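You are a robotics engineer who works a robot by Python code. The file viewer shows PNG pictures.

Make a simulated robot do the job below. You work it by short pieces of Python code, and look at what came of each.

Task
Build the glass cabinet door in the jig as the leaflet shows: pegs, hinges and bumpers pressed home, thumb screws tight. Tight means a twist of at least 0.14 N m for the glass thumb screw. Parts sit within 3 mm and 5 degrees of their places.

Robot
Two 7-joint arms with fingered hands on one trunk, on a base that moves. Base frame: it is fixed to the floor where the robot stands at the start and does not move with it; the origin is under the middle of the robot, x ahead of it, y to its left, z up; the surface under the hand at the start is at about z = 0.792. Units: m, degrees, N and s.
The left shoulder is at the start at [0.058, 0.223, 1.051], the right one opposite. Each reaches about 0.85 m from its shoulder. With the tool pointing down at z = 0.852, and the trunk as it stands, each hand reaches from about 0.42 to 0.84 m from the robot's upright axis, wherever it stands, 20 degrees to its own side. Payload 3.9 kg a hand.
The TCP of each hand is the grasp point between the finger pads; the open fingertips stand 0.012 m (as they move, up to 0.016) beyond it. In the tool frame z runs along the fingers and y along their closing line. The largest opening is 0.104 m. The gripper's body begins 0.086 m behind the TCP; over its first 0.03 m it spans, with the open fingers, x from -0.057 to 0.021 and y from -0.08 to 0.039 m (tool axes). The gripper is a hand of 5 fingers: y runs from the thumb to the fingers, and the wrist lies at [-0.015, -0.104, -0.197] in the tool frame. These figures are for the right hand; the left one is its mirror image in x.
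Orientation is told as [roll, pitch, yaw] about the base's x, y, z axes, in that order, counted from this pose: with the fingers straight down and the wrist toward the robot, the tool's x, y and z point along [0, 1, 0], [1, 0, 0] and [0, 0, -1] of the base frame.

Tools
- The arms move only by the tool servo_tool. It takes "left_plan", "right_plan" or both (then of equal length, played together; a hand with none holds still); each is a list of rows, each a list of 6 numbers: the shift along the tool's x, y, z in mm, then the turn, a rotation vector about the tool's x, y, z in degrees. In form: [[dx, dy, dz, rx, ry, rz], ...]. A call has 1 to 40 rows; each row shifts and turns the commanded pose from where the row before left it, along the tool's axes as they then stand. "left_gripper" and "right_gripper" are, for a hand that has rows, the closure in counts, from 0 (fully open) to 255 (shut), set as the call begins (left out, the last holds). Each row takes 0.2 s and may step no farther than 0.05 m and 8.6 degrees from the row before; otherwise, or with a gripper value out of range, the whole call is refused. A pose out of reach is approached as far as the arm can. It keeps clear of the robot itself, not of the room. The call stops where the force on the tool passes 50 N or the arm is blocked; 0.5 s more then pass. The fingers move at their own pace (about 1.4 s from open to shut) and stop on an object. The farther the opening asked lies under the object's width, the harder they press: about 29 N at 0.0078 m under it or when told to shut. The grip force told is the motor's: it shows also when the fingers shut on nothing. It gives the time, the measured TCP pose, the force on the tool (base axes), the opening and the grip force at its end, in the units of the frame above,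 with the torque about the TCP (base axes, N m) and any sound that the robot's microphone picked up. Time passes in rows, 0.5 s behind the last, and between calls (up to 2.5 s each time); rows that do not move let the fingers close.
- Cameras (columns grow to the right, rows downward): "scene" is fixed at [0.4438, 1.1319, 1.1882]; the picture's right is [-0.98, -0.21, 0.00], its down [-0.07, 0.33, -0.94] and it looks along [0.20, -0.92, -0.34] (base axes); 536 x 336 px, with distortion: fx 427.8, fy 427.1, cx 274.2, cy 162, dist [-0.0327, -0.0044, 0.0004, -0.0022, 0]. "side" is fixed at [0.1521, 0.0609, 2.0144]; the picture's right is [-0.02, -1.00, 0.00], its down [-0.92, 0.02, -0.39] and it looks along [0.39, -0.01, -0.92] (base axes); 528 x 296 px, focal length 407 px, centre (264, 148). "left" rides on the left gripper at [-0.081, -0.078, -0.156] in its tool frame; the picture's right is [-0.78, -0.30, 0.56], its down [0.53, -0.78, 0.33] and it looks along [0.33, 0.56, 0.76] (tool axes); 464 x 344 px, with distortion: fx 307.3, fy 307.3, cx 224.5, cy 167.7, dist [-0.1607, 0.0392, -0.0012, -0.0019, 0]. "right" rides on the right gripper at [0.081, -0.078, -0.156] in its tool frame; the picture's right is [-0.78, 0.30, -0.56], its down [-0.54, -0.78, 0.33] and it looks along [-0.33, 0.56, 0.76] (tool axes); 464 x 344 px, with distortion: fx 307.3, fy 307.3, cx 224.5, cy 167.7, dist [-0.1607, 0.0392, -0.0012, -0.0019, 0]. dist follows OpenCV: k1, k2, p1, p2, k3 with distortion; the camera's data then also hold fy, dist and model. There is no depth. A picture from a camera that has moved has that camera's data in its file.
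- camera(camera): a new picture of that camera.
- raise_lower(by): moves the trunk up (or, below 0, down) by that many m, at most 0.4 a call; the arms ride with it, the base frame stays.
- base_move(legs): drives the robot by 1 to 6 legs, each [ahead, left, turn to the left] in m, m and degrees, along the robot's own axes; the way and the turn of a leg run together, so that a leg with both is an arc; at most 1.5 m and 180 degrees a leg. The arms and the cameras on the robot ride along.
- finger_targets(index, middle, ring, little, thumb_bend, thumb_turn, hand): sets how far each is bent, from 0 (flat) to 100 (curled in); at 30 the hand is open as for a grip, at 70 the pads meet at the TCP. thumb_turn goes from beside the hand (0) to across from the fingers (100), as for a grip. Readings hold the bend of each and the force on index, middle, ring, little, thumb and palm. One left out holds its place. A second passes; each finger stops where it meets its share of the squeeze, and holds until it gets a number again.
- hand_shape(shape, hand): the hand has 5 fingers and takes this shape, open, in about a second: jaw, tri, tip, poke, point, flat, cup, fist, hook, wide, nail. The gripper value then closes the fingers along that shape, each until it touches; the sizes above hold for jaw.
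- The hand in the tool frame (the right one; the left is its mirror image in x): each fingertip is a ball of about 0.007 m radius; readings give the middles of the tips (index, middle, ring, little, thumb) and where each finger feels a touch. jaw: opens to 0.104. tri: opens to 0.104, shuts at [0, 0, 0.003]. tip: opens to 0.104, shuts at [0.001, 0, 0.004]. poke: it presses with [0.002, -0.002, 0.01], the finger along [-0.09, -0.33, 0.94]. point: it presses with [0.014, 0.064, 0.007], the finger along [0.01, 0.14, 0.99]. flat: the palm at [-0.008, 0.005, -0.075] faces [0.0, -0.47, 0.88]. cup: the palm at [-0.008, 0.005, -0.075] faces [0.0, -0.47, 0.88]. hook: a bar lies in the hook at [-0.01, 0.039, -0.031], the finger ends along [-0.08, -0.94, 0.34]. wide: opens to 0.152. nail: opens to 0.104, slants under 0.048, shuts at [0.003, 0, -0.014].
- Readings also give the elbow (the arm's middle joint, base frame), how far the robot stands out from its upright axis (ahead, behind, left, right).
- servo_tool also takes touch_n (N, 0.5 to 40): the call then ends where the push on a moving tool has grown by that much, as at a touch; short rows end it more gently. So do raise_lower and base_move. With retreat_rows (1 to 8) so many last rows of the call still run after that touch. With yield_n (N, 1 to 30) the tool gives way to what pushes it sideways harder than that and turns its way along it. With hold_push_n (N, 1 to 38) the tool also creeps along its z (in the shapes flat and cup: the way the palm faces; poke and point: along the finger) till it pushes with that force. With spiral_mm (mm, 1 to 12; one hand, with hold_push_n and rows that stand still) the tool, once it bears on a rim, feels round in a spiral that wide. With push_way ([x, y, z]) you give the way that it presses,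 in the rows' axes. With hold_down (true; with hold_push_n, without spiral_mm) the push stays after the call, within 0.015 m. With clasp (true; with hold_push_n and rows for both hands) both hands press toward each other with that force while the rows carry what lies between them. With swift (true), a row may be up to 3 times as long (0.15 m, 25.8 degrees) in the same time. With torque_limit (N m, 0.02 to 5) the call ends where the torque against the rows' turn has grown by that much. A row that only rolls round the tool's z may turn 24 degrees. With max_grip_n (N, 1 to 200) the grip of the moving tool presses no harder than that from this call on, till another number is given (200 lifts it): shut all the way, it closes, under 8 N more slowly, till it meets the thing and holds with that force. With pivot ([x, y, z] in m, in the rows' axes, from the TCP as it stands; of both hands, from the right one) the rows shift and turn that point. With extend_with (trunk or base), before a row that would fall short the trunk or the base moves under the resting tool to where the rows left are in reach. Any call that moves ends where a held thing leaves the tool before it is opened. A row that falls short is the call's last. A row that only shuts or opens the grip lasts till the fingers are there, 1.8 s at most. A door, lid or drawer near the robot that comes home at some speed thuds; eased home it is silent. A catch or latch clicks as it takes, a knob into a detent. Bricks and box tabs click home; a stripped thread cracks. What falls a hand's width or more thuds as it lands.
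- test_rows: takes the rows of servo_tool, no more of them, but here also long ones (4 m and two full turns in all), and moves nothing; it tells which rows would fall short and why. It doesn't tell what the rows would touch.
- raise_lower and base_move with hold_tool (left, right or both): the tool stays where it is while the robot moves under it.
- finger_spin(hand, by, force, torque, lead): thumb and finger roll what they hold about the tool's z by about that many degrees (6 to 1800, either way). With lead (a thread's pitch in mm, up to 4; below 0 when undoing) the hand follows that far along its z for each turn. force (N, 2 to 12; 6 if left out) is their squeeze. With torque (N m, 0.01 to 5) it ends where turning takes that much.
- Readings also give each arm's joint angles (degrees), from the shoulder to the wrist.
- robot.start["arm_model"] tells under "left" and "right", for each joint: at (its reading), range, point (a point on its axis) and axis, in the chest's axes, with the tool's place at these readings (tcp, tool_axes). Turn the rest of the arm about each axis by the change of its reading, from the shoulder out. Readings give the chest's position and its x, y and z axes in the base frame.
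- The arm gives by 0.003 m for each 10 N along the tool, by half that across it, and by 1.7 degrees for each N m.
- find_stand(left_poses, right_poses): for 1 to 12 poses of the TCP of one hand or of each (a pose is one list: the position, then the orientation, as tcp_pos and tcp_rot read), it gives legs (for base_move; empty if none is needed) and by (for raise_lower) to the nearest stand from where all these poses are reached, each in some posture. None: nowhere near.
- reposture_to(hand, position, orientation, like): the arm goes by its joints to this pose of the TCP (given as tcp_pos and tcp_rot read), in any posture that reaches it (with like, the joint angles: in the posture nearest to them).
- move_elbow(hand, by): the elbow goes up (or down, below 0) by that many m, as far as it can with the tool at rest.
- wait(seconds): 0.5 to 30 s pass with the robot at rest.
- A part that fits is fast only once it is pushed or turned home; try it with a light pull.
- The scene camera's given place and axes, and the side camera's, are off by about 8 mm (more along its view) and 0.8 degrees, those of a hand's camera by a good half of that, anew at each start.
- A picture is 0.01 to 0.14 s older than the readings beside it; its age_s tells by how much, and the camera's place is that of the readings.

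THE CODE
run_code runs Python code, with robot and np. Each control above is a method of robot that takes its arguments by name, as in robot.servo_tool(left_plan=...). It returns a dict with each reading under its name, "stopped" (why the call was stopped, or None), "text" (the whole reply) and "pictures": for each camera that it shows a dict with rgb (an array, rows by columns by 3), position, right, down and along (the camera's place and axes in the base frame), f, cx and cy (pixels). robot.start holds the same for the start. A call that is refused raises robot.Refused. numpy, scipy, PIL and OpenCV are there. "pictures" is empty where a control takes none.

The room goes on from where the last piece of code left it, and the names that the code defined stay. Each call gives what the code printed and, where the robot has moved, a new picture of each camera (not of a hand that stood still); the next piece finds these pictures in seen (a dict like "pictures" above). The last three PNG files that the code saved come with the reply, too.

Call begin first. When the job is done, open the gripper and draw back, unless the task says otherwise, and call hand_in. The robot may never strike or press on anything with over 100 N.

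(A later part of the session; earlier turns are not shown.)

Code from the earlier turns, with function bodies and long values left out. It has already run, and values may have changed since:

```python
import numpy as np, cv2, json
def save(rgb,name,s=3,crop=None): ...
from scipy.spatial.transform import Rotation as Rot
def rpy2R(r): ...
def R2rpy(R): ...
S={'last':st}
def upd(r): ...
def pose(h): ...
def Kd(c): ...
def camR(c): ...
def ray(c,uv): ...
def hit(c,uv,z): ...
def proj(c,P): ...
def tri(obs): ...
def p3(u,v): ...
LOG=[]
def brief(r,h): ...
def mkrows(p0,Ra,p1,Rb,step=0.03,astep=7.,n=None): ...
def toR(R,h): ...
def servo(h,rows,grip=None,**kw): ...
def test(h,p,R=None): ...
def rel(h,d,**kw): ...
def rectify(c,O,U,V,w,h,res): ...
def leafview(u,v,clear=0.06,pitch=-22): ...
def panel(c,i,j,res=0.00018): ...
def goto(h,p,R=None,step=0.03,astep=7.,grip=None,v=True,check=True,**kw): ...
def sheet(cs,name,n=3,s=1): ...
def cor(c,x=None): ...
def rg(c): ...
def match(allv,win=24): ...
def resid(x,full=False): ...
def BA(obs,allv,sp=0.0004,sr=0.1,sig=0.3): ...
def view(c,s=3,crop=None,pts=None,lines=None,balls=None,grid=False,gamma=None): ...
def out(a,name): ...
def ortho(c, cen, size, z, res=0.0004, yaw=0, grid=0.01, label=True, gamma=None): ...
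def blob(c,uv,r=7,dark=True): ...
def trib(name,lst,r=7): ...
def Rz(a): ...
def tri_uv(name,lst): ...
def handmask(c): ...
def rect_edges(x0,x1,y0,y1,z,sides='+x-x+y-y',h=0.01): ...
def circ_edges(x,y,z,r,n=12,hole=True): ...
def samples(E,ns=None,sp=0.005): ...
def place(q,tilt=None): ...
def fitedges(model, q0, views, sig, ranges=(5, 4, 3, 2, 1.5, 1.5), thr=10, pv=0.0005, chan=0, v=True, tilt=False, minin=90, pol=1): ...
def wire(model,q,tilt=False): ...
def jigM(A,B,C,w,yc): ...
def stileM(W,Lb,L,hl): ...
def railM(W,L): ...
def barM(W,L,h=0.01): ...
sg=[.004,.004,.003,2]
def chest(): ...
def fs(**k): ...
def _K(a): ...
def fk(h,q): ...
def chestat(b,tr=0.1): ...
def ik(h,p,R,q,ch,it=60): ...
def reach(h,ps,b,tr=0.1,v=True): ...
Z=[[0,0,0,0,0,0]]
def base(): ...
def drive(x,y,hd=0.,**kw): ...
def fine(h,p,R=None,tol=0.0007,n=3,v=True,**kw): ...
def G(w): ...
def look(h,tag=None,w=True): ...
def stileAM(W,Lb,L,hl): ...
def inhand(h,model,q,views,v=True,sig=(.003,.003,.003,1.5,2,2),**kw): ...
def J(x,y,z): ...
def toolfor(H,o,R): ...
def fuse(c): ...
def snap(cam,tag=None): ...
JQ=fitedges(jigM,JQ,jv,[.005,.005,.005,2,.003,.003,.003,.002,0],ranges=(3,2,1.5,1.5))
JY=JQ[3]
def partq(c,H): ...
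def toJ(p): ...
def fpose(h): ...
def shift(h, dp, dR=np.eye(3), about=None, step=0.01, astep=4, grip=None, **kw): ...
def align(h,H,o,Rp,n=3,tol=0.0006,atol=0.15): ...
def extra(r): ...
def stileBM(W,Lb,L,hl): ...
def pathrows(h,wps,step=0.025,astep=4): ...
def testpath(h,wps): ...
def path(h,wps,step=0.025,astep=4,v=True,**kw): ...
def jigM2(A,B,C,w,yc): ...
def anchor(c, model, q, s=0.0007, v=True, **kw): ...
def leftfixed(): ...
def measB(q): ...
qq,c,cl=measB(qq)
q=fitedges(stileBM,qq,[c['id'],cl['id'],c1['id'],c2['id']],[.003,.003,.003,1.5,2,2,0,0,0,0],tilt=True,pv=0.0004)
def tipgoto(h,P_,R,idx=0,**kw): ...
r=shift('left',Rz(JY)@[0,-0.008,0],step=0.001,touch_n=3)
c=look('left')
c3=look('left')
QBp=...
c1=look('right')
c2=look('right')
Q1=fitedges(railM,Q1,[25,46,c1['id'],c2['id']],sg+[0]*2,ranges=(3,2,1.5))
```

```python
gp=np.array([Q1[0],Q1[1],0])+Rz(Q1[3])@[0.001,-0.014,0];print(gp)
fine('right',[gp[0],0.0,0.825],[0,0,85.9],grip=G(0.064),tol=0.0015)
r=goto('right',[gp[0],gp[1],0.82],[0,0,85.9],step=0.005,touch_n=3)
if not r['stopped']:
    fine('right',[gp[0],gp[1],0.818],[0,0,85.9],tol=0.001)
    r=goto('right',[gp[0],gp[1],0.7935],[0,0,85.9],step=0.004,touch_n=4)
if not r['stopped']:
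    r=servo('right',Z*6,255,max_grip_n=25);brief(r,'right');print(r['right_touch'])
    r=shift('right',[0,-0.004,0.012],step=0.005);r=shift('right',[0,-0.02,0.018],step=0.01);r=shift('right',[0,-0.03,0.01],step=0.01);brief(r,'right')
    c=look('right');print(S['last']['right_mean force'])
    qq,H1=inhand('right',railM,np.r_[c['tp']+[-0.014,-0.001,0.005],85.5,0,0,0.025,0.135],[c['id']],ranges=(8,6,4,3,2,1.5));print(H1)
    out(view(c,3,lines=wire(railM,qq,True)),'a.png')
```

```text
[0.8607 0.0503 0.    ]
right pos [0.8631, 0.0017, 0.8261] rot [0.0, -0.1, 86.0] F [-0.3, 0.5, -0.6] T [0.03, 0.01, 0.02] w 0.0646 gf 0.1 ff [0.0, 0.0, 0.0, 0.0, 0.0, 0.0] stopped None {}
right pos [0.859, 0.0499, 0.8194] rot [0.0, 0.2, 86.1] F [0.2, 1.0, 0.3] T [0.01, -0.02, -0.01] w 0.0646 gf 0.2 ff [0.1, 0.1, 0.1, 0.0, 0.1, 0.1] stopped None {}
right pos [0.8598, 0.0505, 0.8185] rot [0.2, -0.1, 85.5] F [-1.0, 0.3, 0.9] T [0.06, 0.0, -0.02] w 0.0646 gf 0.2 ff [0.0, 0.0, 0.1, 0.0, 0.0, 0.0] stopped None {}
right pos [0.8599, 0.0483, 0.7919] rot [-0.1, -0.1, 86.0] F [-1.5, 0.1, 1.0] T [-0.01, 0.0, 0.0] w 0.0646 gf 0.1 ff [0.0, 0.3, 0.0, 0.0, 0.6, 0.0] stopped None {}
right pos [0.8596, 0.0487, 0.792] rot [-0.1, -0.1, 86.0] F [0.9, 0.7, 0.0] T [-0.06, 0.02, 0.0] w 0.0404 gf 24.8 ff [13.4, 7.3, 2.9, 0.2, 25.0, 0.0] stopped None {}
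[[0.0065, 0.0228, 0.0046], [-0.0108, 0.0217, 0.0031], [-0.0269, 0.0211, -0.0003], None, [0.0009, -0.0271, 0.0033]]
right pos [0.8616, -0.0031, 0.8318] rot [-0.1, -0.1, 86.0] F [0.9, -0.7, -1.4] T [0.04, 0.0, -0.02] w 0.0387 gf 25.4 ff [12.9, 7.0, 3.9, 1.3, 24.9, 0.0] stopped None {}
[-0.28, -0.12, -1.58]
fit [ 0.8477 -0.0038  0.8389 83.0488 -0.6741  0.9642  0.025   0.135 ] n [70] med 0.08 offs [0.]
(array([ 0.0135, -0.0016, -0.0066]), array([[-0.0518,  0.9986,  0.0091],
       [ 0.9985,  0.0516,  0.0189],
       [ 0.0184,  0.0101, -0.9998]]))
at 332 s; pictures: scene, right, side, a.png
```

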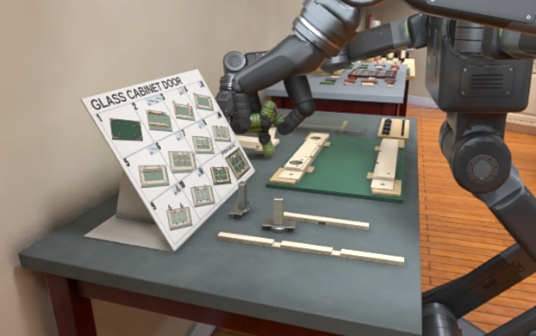

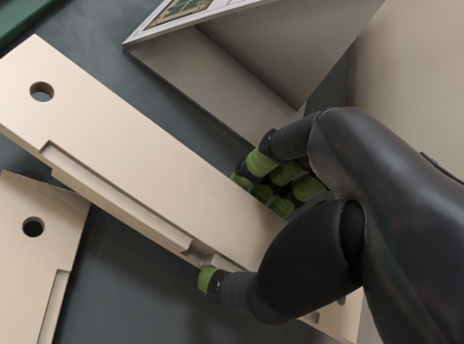

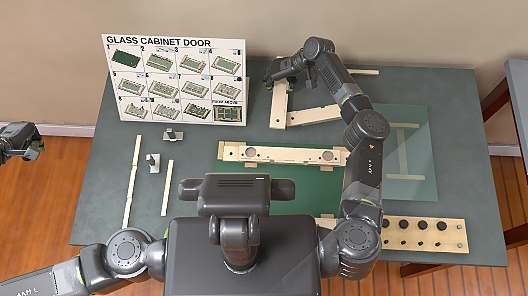

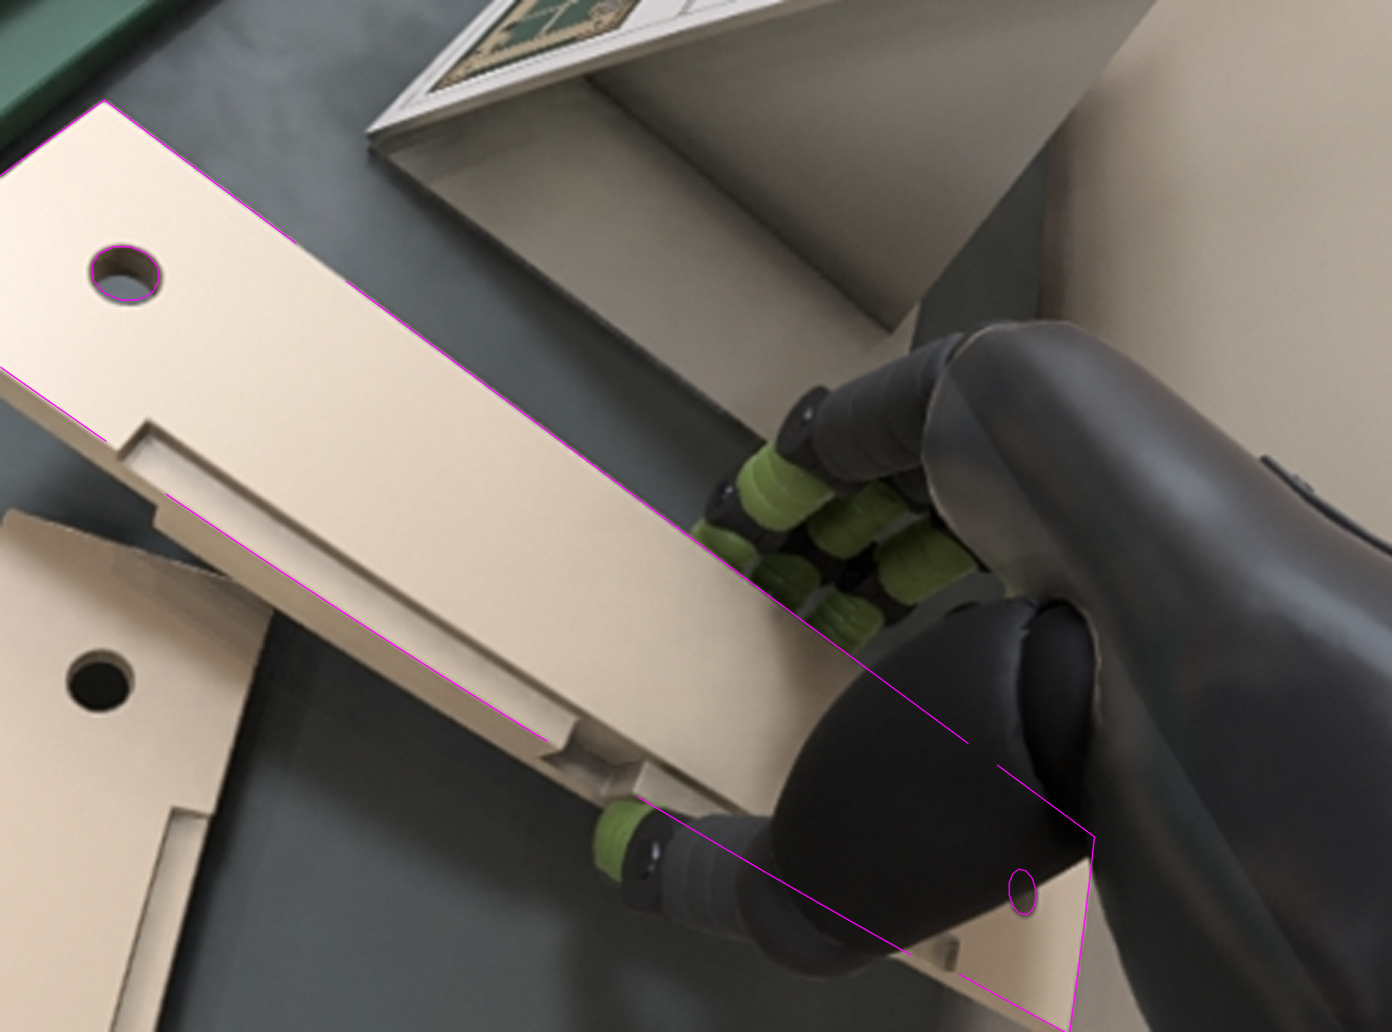

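```python
p,R=toolfor(H1,J(0,0.186,0.845),Rz(JY+90))
r=path('right',[([0.80,-0.01,0.87],[0,0,86]),([0.58,0.05,0.87],[0,0,87]),(p,R)])
c=look('right')
QAp=np.r_[J(0.1103,-0.0003,0.812),JY,0.025,0.159,0.21,0.01];QBp=np.r_[J(-0.1107,0.0,0.812),JY+180-0.1,0.025,0.159,0.21,0.01]
qq,H1=inhand('right',railM,np.r_[partq(c,H1),0.025,0.135],[c['id']]);print(H1,toJ(qq[:3]),qq[3]-JY)
out(view(c,3,lines=wire(railM,qq,True)+wire(stileBM,QBp)+wire(jigM2,JQ)),'a.png')
upd(robot.hand_shape(shape='fist',hand='left'))
r=path('left',[([0.66,0.45,0.98],[0,0,-30]),([0.68,0.31,0.93],[0,0,-70])],astep=6)
cl=look('left');out(view(cl,3,lines=wire(railM,qq,True)+wire(stileAM,QAp)+wire(jigM2,JQ)),'b.png')
```

```text
right pos [0.5438, 0.1694, 0.839] rot [0.7, -1.2, 89.0] F [-0.4, -0.3, -2.0] T [-0.02, 0.0, 0.02] w 0.0374 gf 24.8 ff [13.2, 7.1, 3.3, 0.9, 23.7, 0.1] stopped None {}
fit [ 0.5302  0.1684  0.8457 86.2451  0.0587  0.2633  0.025   0.135 ] n [70] med 0.06 offs [0.]
(array([ 0.0139, -0.0014, -0.0062]), array([[-0.0494,  0.9987,  0.0094],
       [ 0.9985,  0.0491,  0.0255],
       [ 0.0251,  0.0106, -0.9996]])) [-0.001   0.1866  0.8457] 90.26610544279296
left pos [0.6807, 0.3079, 0.9282] rot [0.1, 0.0, -69.8] F [-0.2, -0.1, 0.4] T [-0.01, 0.05, 0.01] w 0.0002 gf 0.0 ff [0.0, 0.0, 0.1, 0.0, 0.0, 0.1] stopped None {}
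at 343 s; pictures: scene, right, left, side, a.png, b.png
```

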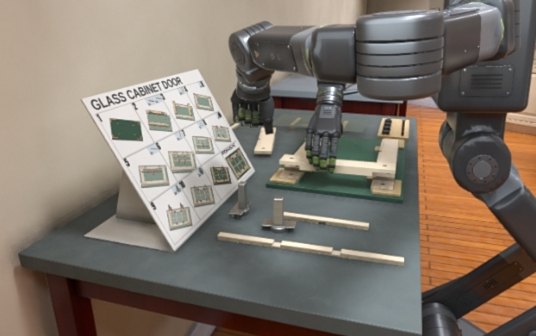

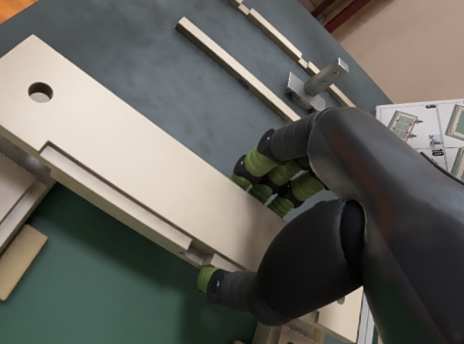

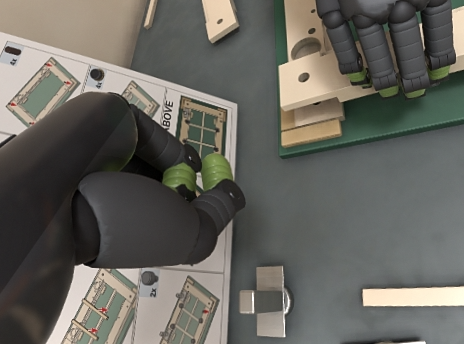

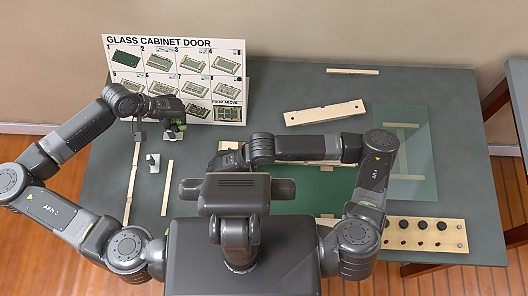

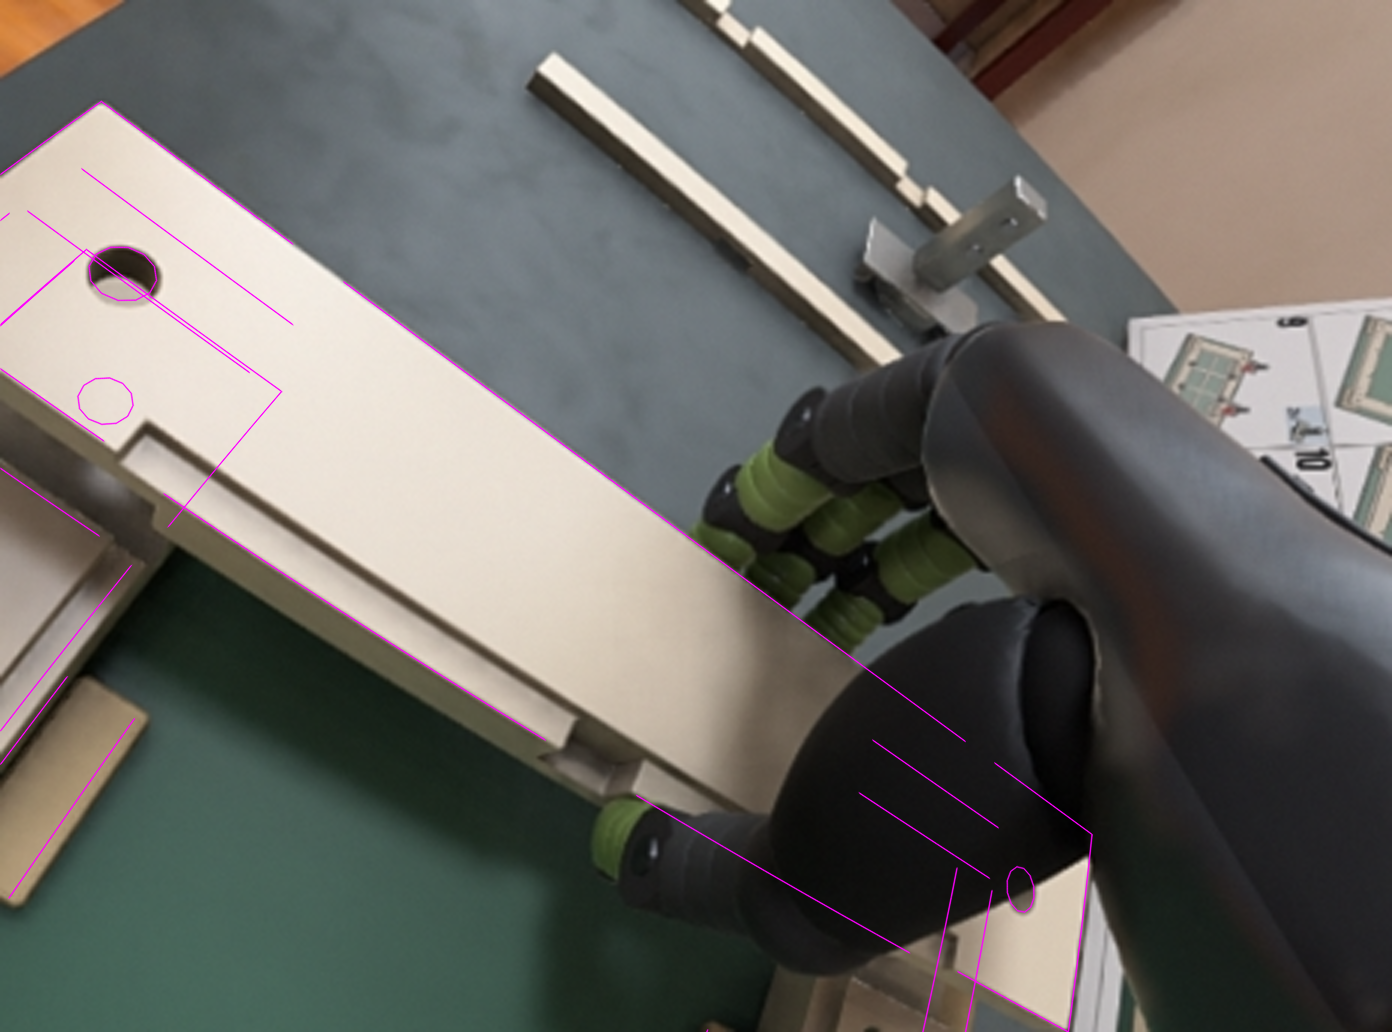

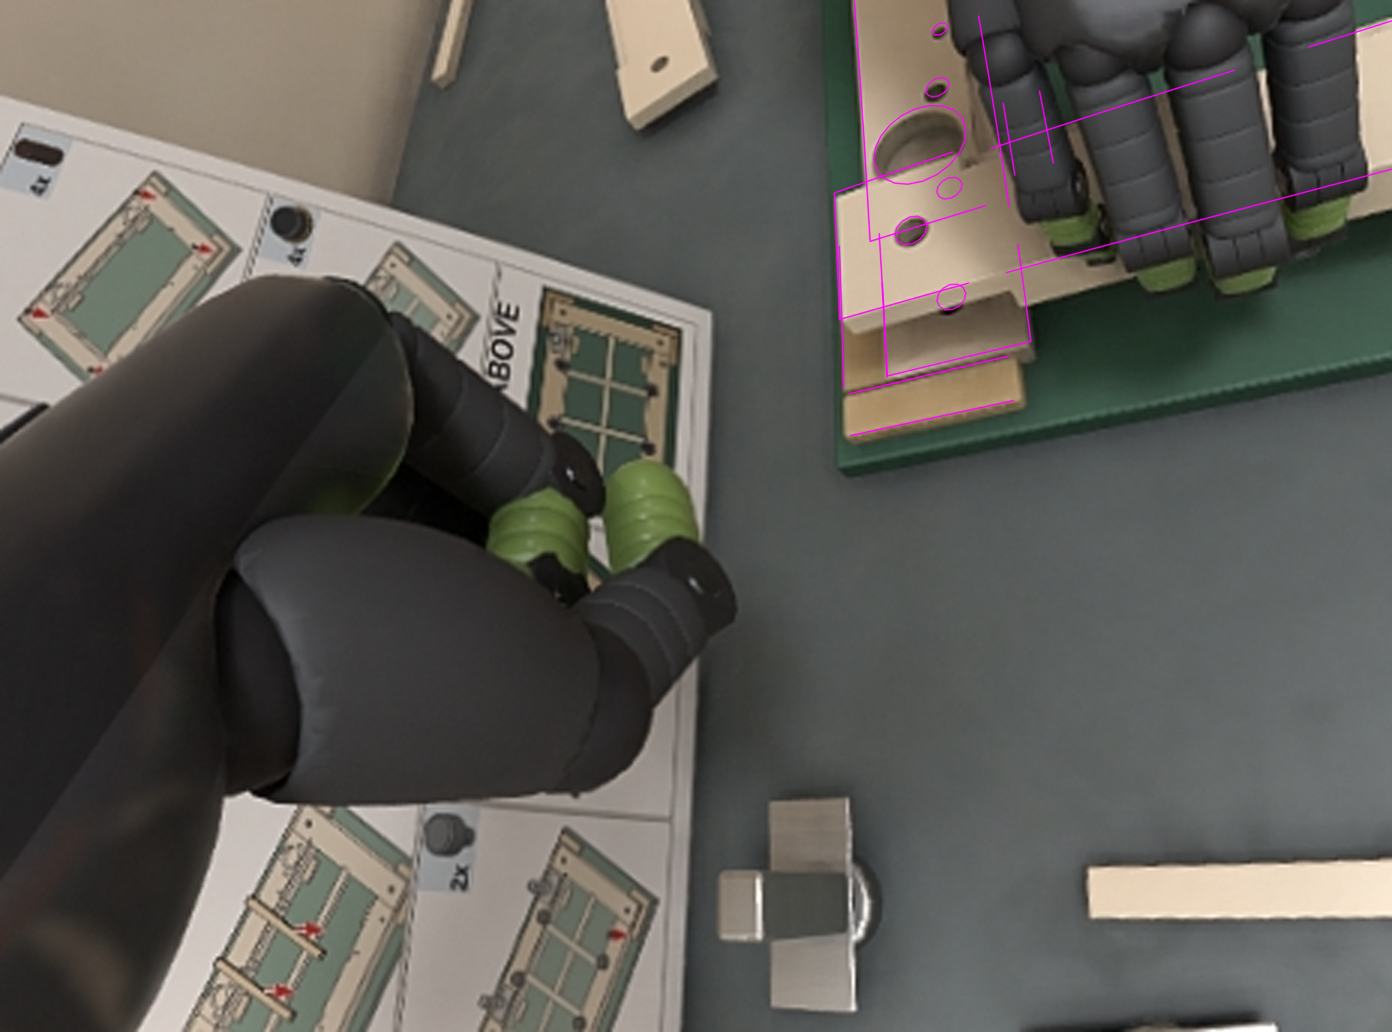

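```python
FIX={}
def fixcam(h,model=None,q=None):
    c=look(h)
    if model: anchor(c,model,q)
    FIX[h]=(c['position'].copy(),c['right'],c['down'],c['along']);return c
def fixed(h):
    c=snap(h);c['position'],c['right'],c['down'],c['along']=FIX[h];return c
def other(h): return 'left' if h=='right' else 'right'
def meas(h,model,dims,H,two=True,yaw0=0,**kw):
    c=look(h);vs=[c['id']];c2=None
    if two: c2=fixed(other(h));vs.append(c2['id'])
    q0=np.r_[partq(c,H),dims]
    q=fitedges(model,q0,vs,[.002,.002,.001,1.5,1,1]+[0]*len(dims),tilt=True,pv=0.0004,ranges=(4,3,2,1.5),v=False,**kw)
    print('  in jig',(toJ(q[:3])*1000).round(1),'yaw',round((q[3]-JY-yaw0+180)%360-180,2),'tilt',q[4:6].round(2));return q,c,c2
def centre(h,model,dims,H,o,yaw0,two=True,n=5,tol=0.0005,atol=0.2,**kw):
    q,c,c2=meas(h,model,dims,H,two,yaw0,**kw)
    for i in range(n):
        e=np.array(o)-q[:3];Rq=place(q,q[4:6])[1];dR=Rz(JY+yaw0)@Rq.T;a=np.degrees(Rot.from_matrix(dR).as_rotvec())
        if np.abs(e[:2]).max()<tol and abs(e[2])<0.0015 and abs(a[2])<atol and np.abs(a[:2]).max()<0.6: break
        g=1 if i==0 else 0.7
        r=shift(h,e*g,Rot.from_rotvec(np.radians(a*g)).as_matrix(),about=pose(h)[0]+pose(h)[1]@H[0],step=0.005)
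        if r['stopped']: print('STOPPED',r['stopped']);break
        q,c,c2=meas(h,model,dims,H,two,yaw0,**kw)
    return q,c,c2
def frameM(*a):
    E=[]
    for M,q in((jigM2,JQ),(stileAM,QAp),(stileBM,QBp)):
        o,R=place(q);E+=[(o+R@np.array(a_),o+R@np.array(b_),R@np.array(n_,float),h_) for a_,b_,n_,h_ in M(*q[4:])]
    return E
FQ=[0,0,0,0]
cl=fixcam('left',frameM,FQ)
qq,c,cl=centre('right',railM,[0.025,0.135],H1,J(-0.0002,0.1856,0.825),90)
sheet([view(x,2,lines=wire(railM,qq,True)) for x in(c,cl)],'a.png',2)
```

```text
anchor left [-0.9 -0.8  0.8]
  in jig [ -1.5 185.9 844.8] yaw 0.21 tilt [-0.14 -0.3 ]
  in jig [ -1.3 185.8 825.2] yaw -0.3 tilt [-0.16 -0.06]
  in jig [ -0.9 186.7 826.6] yaw 0.22 tilt [-0.26 -0.14]
  in jig [ -0.5 184.7 824.9] yaw 0.22 tilt [0.38 0.07]
  in jig [ -1.  185.2 824. ] yaw -0.5 tilt [0.2 0.2]
  in jig [  0.7 186.3 824.3] yaw -0.12 tilt [0.07 0.02]
at 351 s; pictures: scene, right, side, a.png
```

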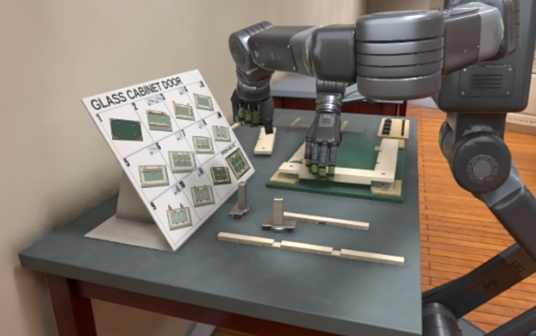

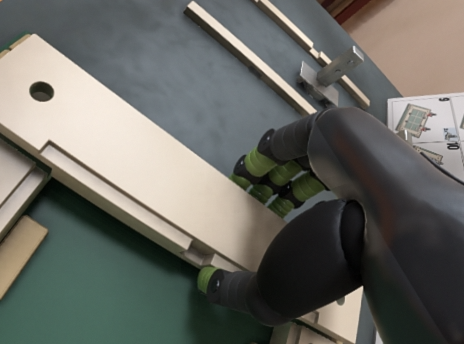

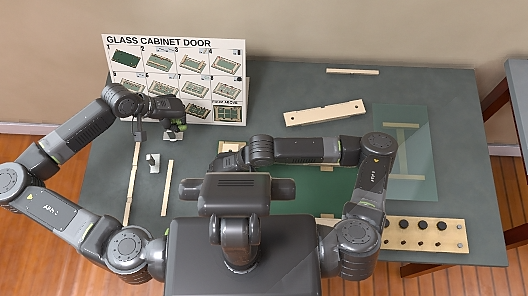

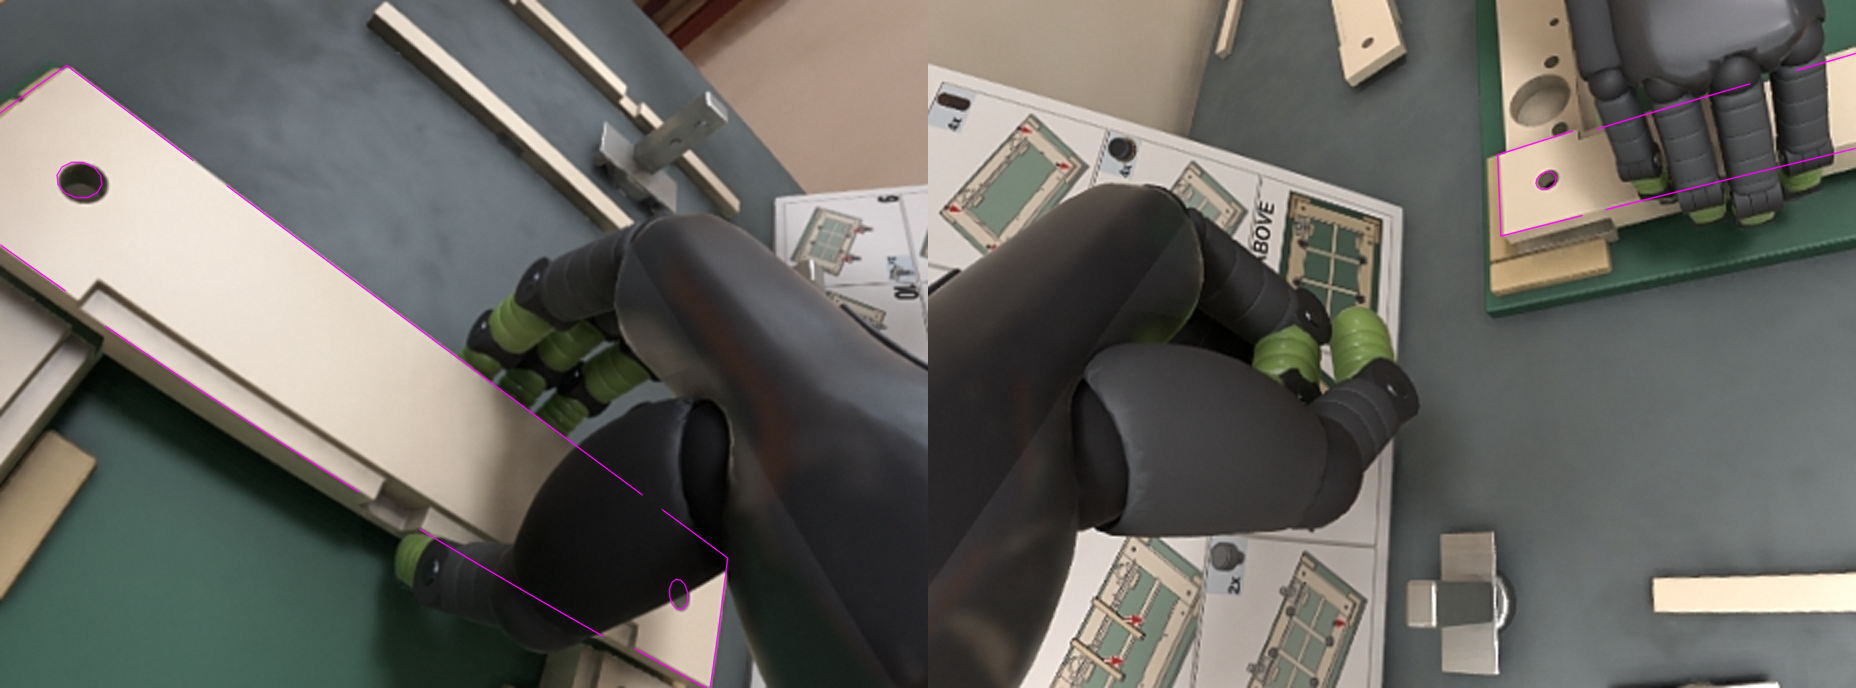

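```python
shift('right',Rz(JY)@[-0.0006,-0.0003,-0.001],step=0.002)
qq,c,cl=meas('right',railM,[0.025,0.135],H1,True,90)
r=shift('right',[0,0,-0.015],step=0.0015,touch_n=4);brief(r,'right')
qq,c,cl=meas('right',railM,[0.025,0.135],H1,True,90)
```

```text
in jig [  0.5 186.4 824.1] yaw -0.2 tilt [-0.06 -0.21]
right pos [0.5458, 0.167, 0.8093] rot [1.0, -0.8, 89.1] F [0.6, 0.9, 0.6] T [-0.02, 0.04, 0.02] w 0.0376 gf 24.8 ff [13.7, 7.4, 4.3, 0.2, 24.1, 0.0] stopped stopped in row 10 (right hand): the force on the tool changed by as much as was asked; the commanded pose now lies on the row's line, as far along as the tool got {}
  in jig [  0.3 184.6 815.7] yaw 0.36 tilt [ 1.29 -0.25]
at 354 s; pictures: scene, right, side
```

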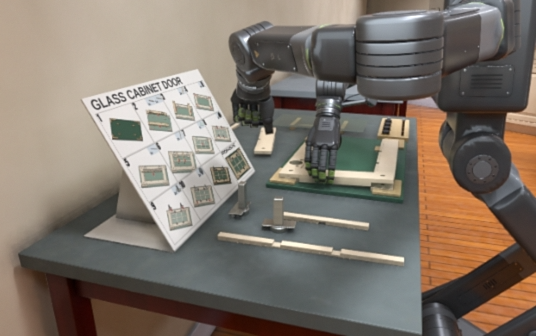

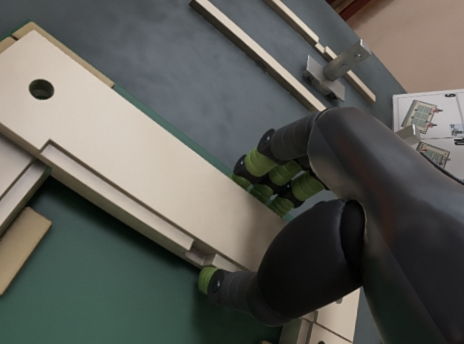

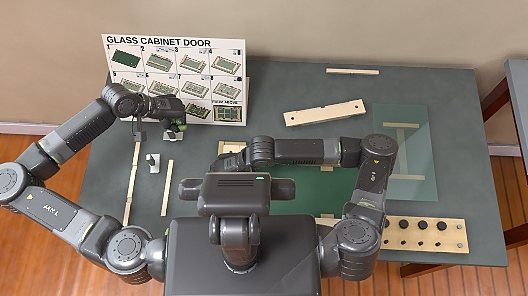

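```python
out(np.hstack([view(c,6,(0,20,150,190),gamma=1.0),view(cl,6,(270,30,400,200))]),'a.png')
out(view(snap('scene'),8,(260,140,420,210)),'b.png')
print(S['last']['right_mean force'],S['last']['right_torque'])
```

```text
[0.02, 1.41, 0.69] [-0.05, 0.06, 0.02]
at 354 s; pictures: a.png, b.png
```

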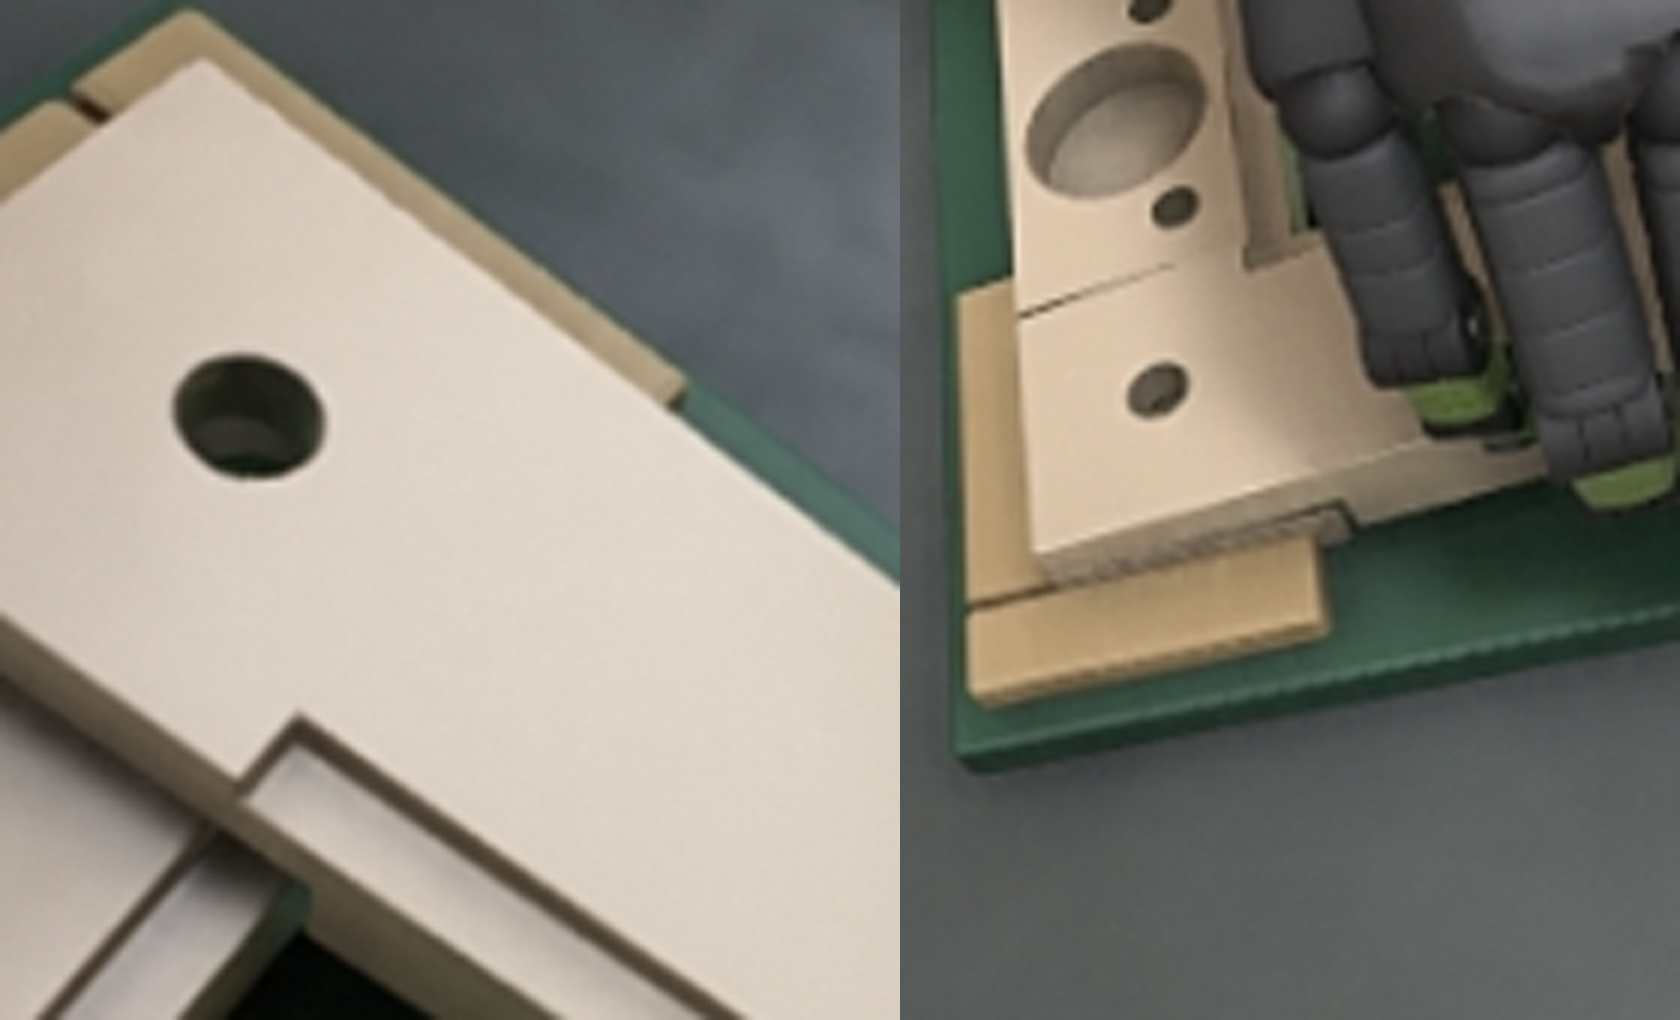

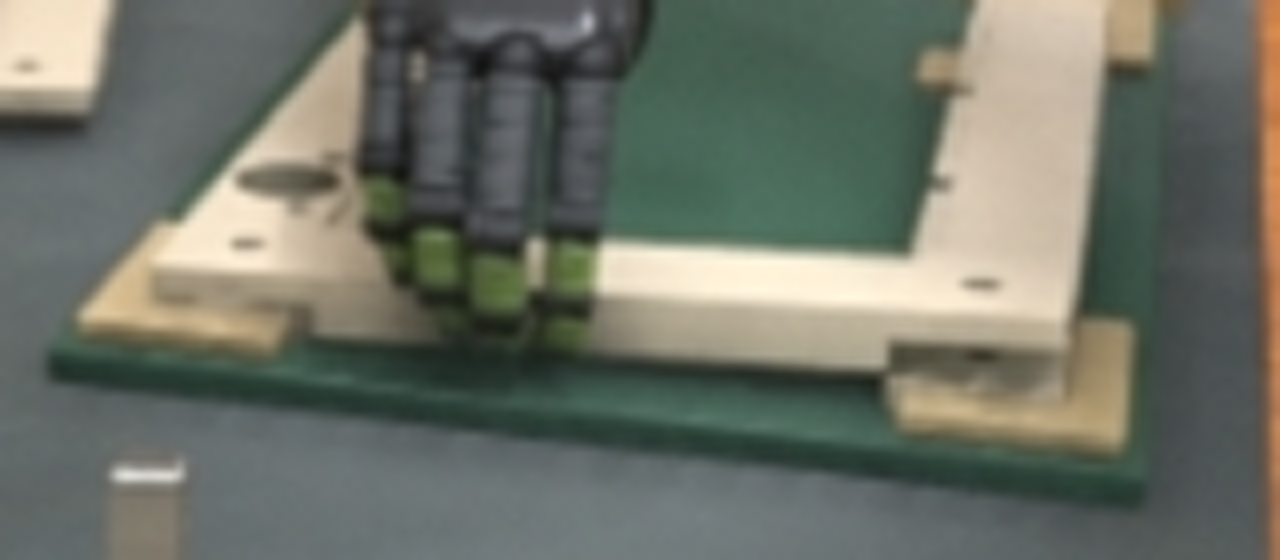

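```python
shift('right',Rz(JY)@[0.0002,0.0012,0.0],Rz(-0.5),step=0.002)
qq,c,cl=meas('right',railM,[0.025,0.135],H1,True,90)
r=shift('right',[0,0,-0.007],step=0.001,touch_n=4);brief(r,'right')
qq,c,cl=meas('right',railM,[0.025,0.135],H1,True,90)
out(np.hstack([view(c,6,(0,20,150,190),gamma=1.0),view(cl,6,(270,30,400,200))]),'a.png')
out(view(snap('scene'),8,(260,140,420,210)),'b.png')
```

```text
in jig [  0.8 185.4 815.5] yaw 0.02 tilt [ 1.31 -0.09]
right pos [0.5468, 0.168, 0.8046] rot [0.8, -0.7, 88.7] F [1.3, 0.7, 0.8] T [-0.04, -0.09, 0.04] w 0.0376 gf 25.2 ff [13.4, 6.8, 4.0, 1.8, 24.2, 0.0] stopped stopped in row 8 (right hand): the force on the tool changed by as much as was asked; the commanded pose now lies on the row's line, as far along as the tool got {}
  in jig [  1.7 186.  810.4] yaw -0.58 tilt [-0.77  0.5 ]
at 358 s; pictures: scene, right, side, a.png, b.png
```

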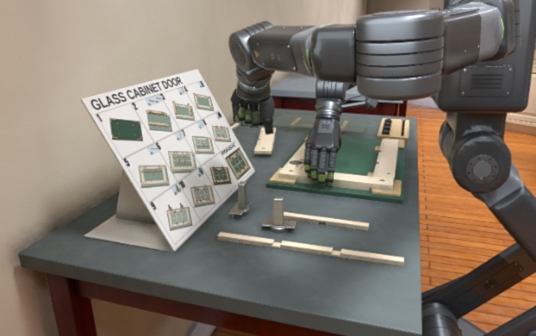

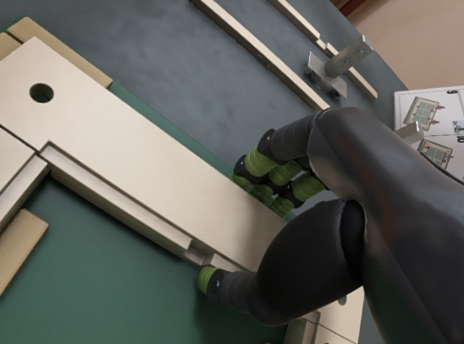

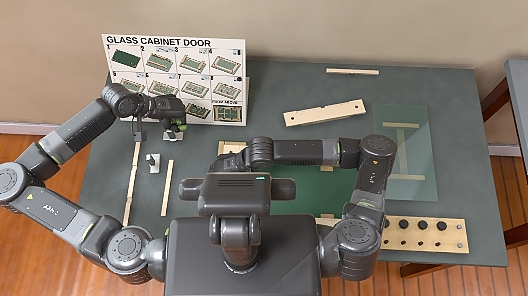

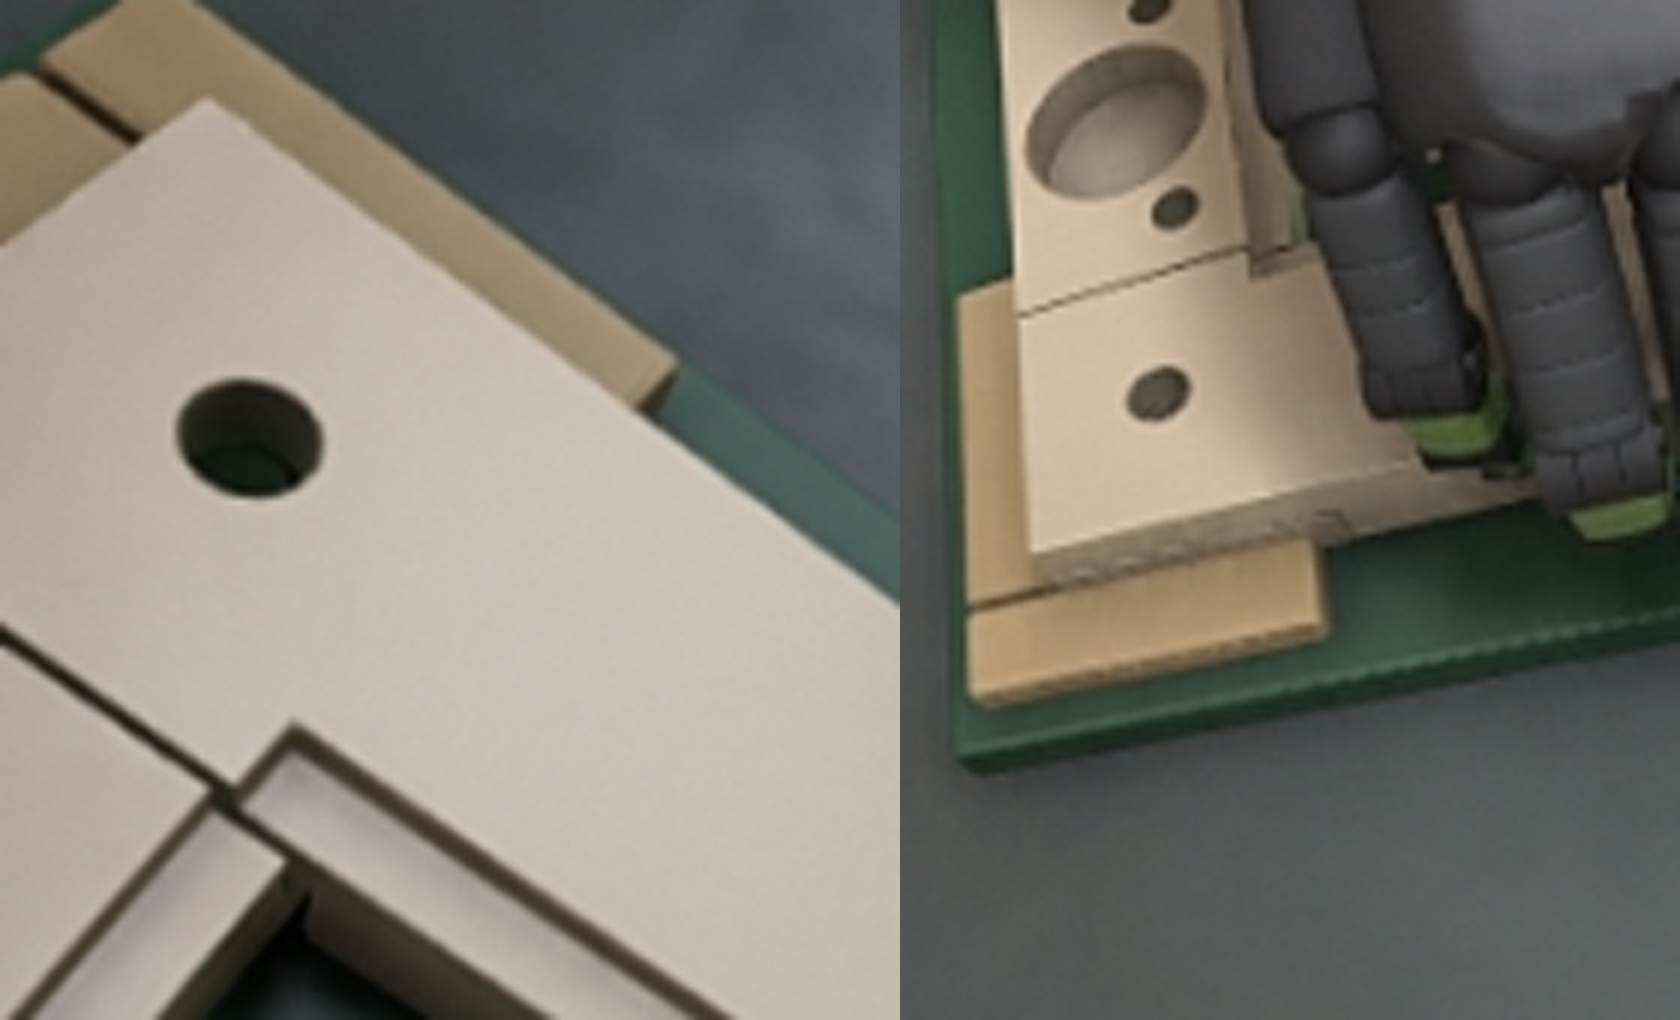

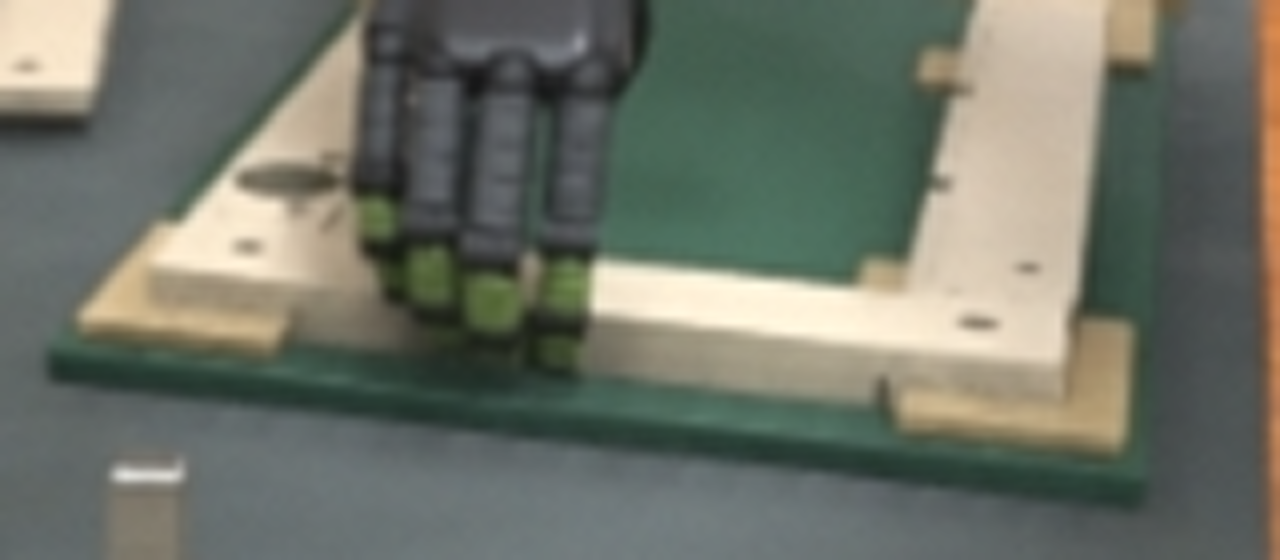

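```python
shift('right',Rz(JY)@[-0.0016,-0.0008,0.0003],Rz(0.5),step=0.001)
qq,c,cl=meas('right',railM,[0.025,0.135],H1,True,90);brief(S['last'],'right')
out(np.hstack([view(c,6,(0,20,150,190),gamma=0.7),view(cl,6,(270,30,400,200),gamma=0.7)]),'a.png')
```

```text
in jig [ -0.6 185.2 810.1] yaw -0.45 tilt [-0.92  0.52]
right pos [0.5456, 0.169, 0.8046] rot [0.7, -0.8, 89.0] F [2.0, -0.2, -0.3] T [-0.07, -0.07, -0.02] w 0.0376 gf 24.9 ff [13.6, 6.6, 3.5, 1.4, 24.2, 0.0] stopped None {}
at 360 s; pictures: scene, side, a.png
```

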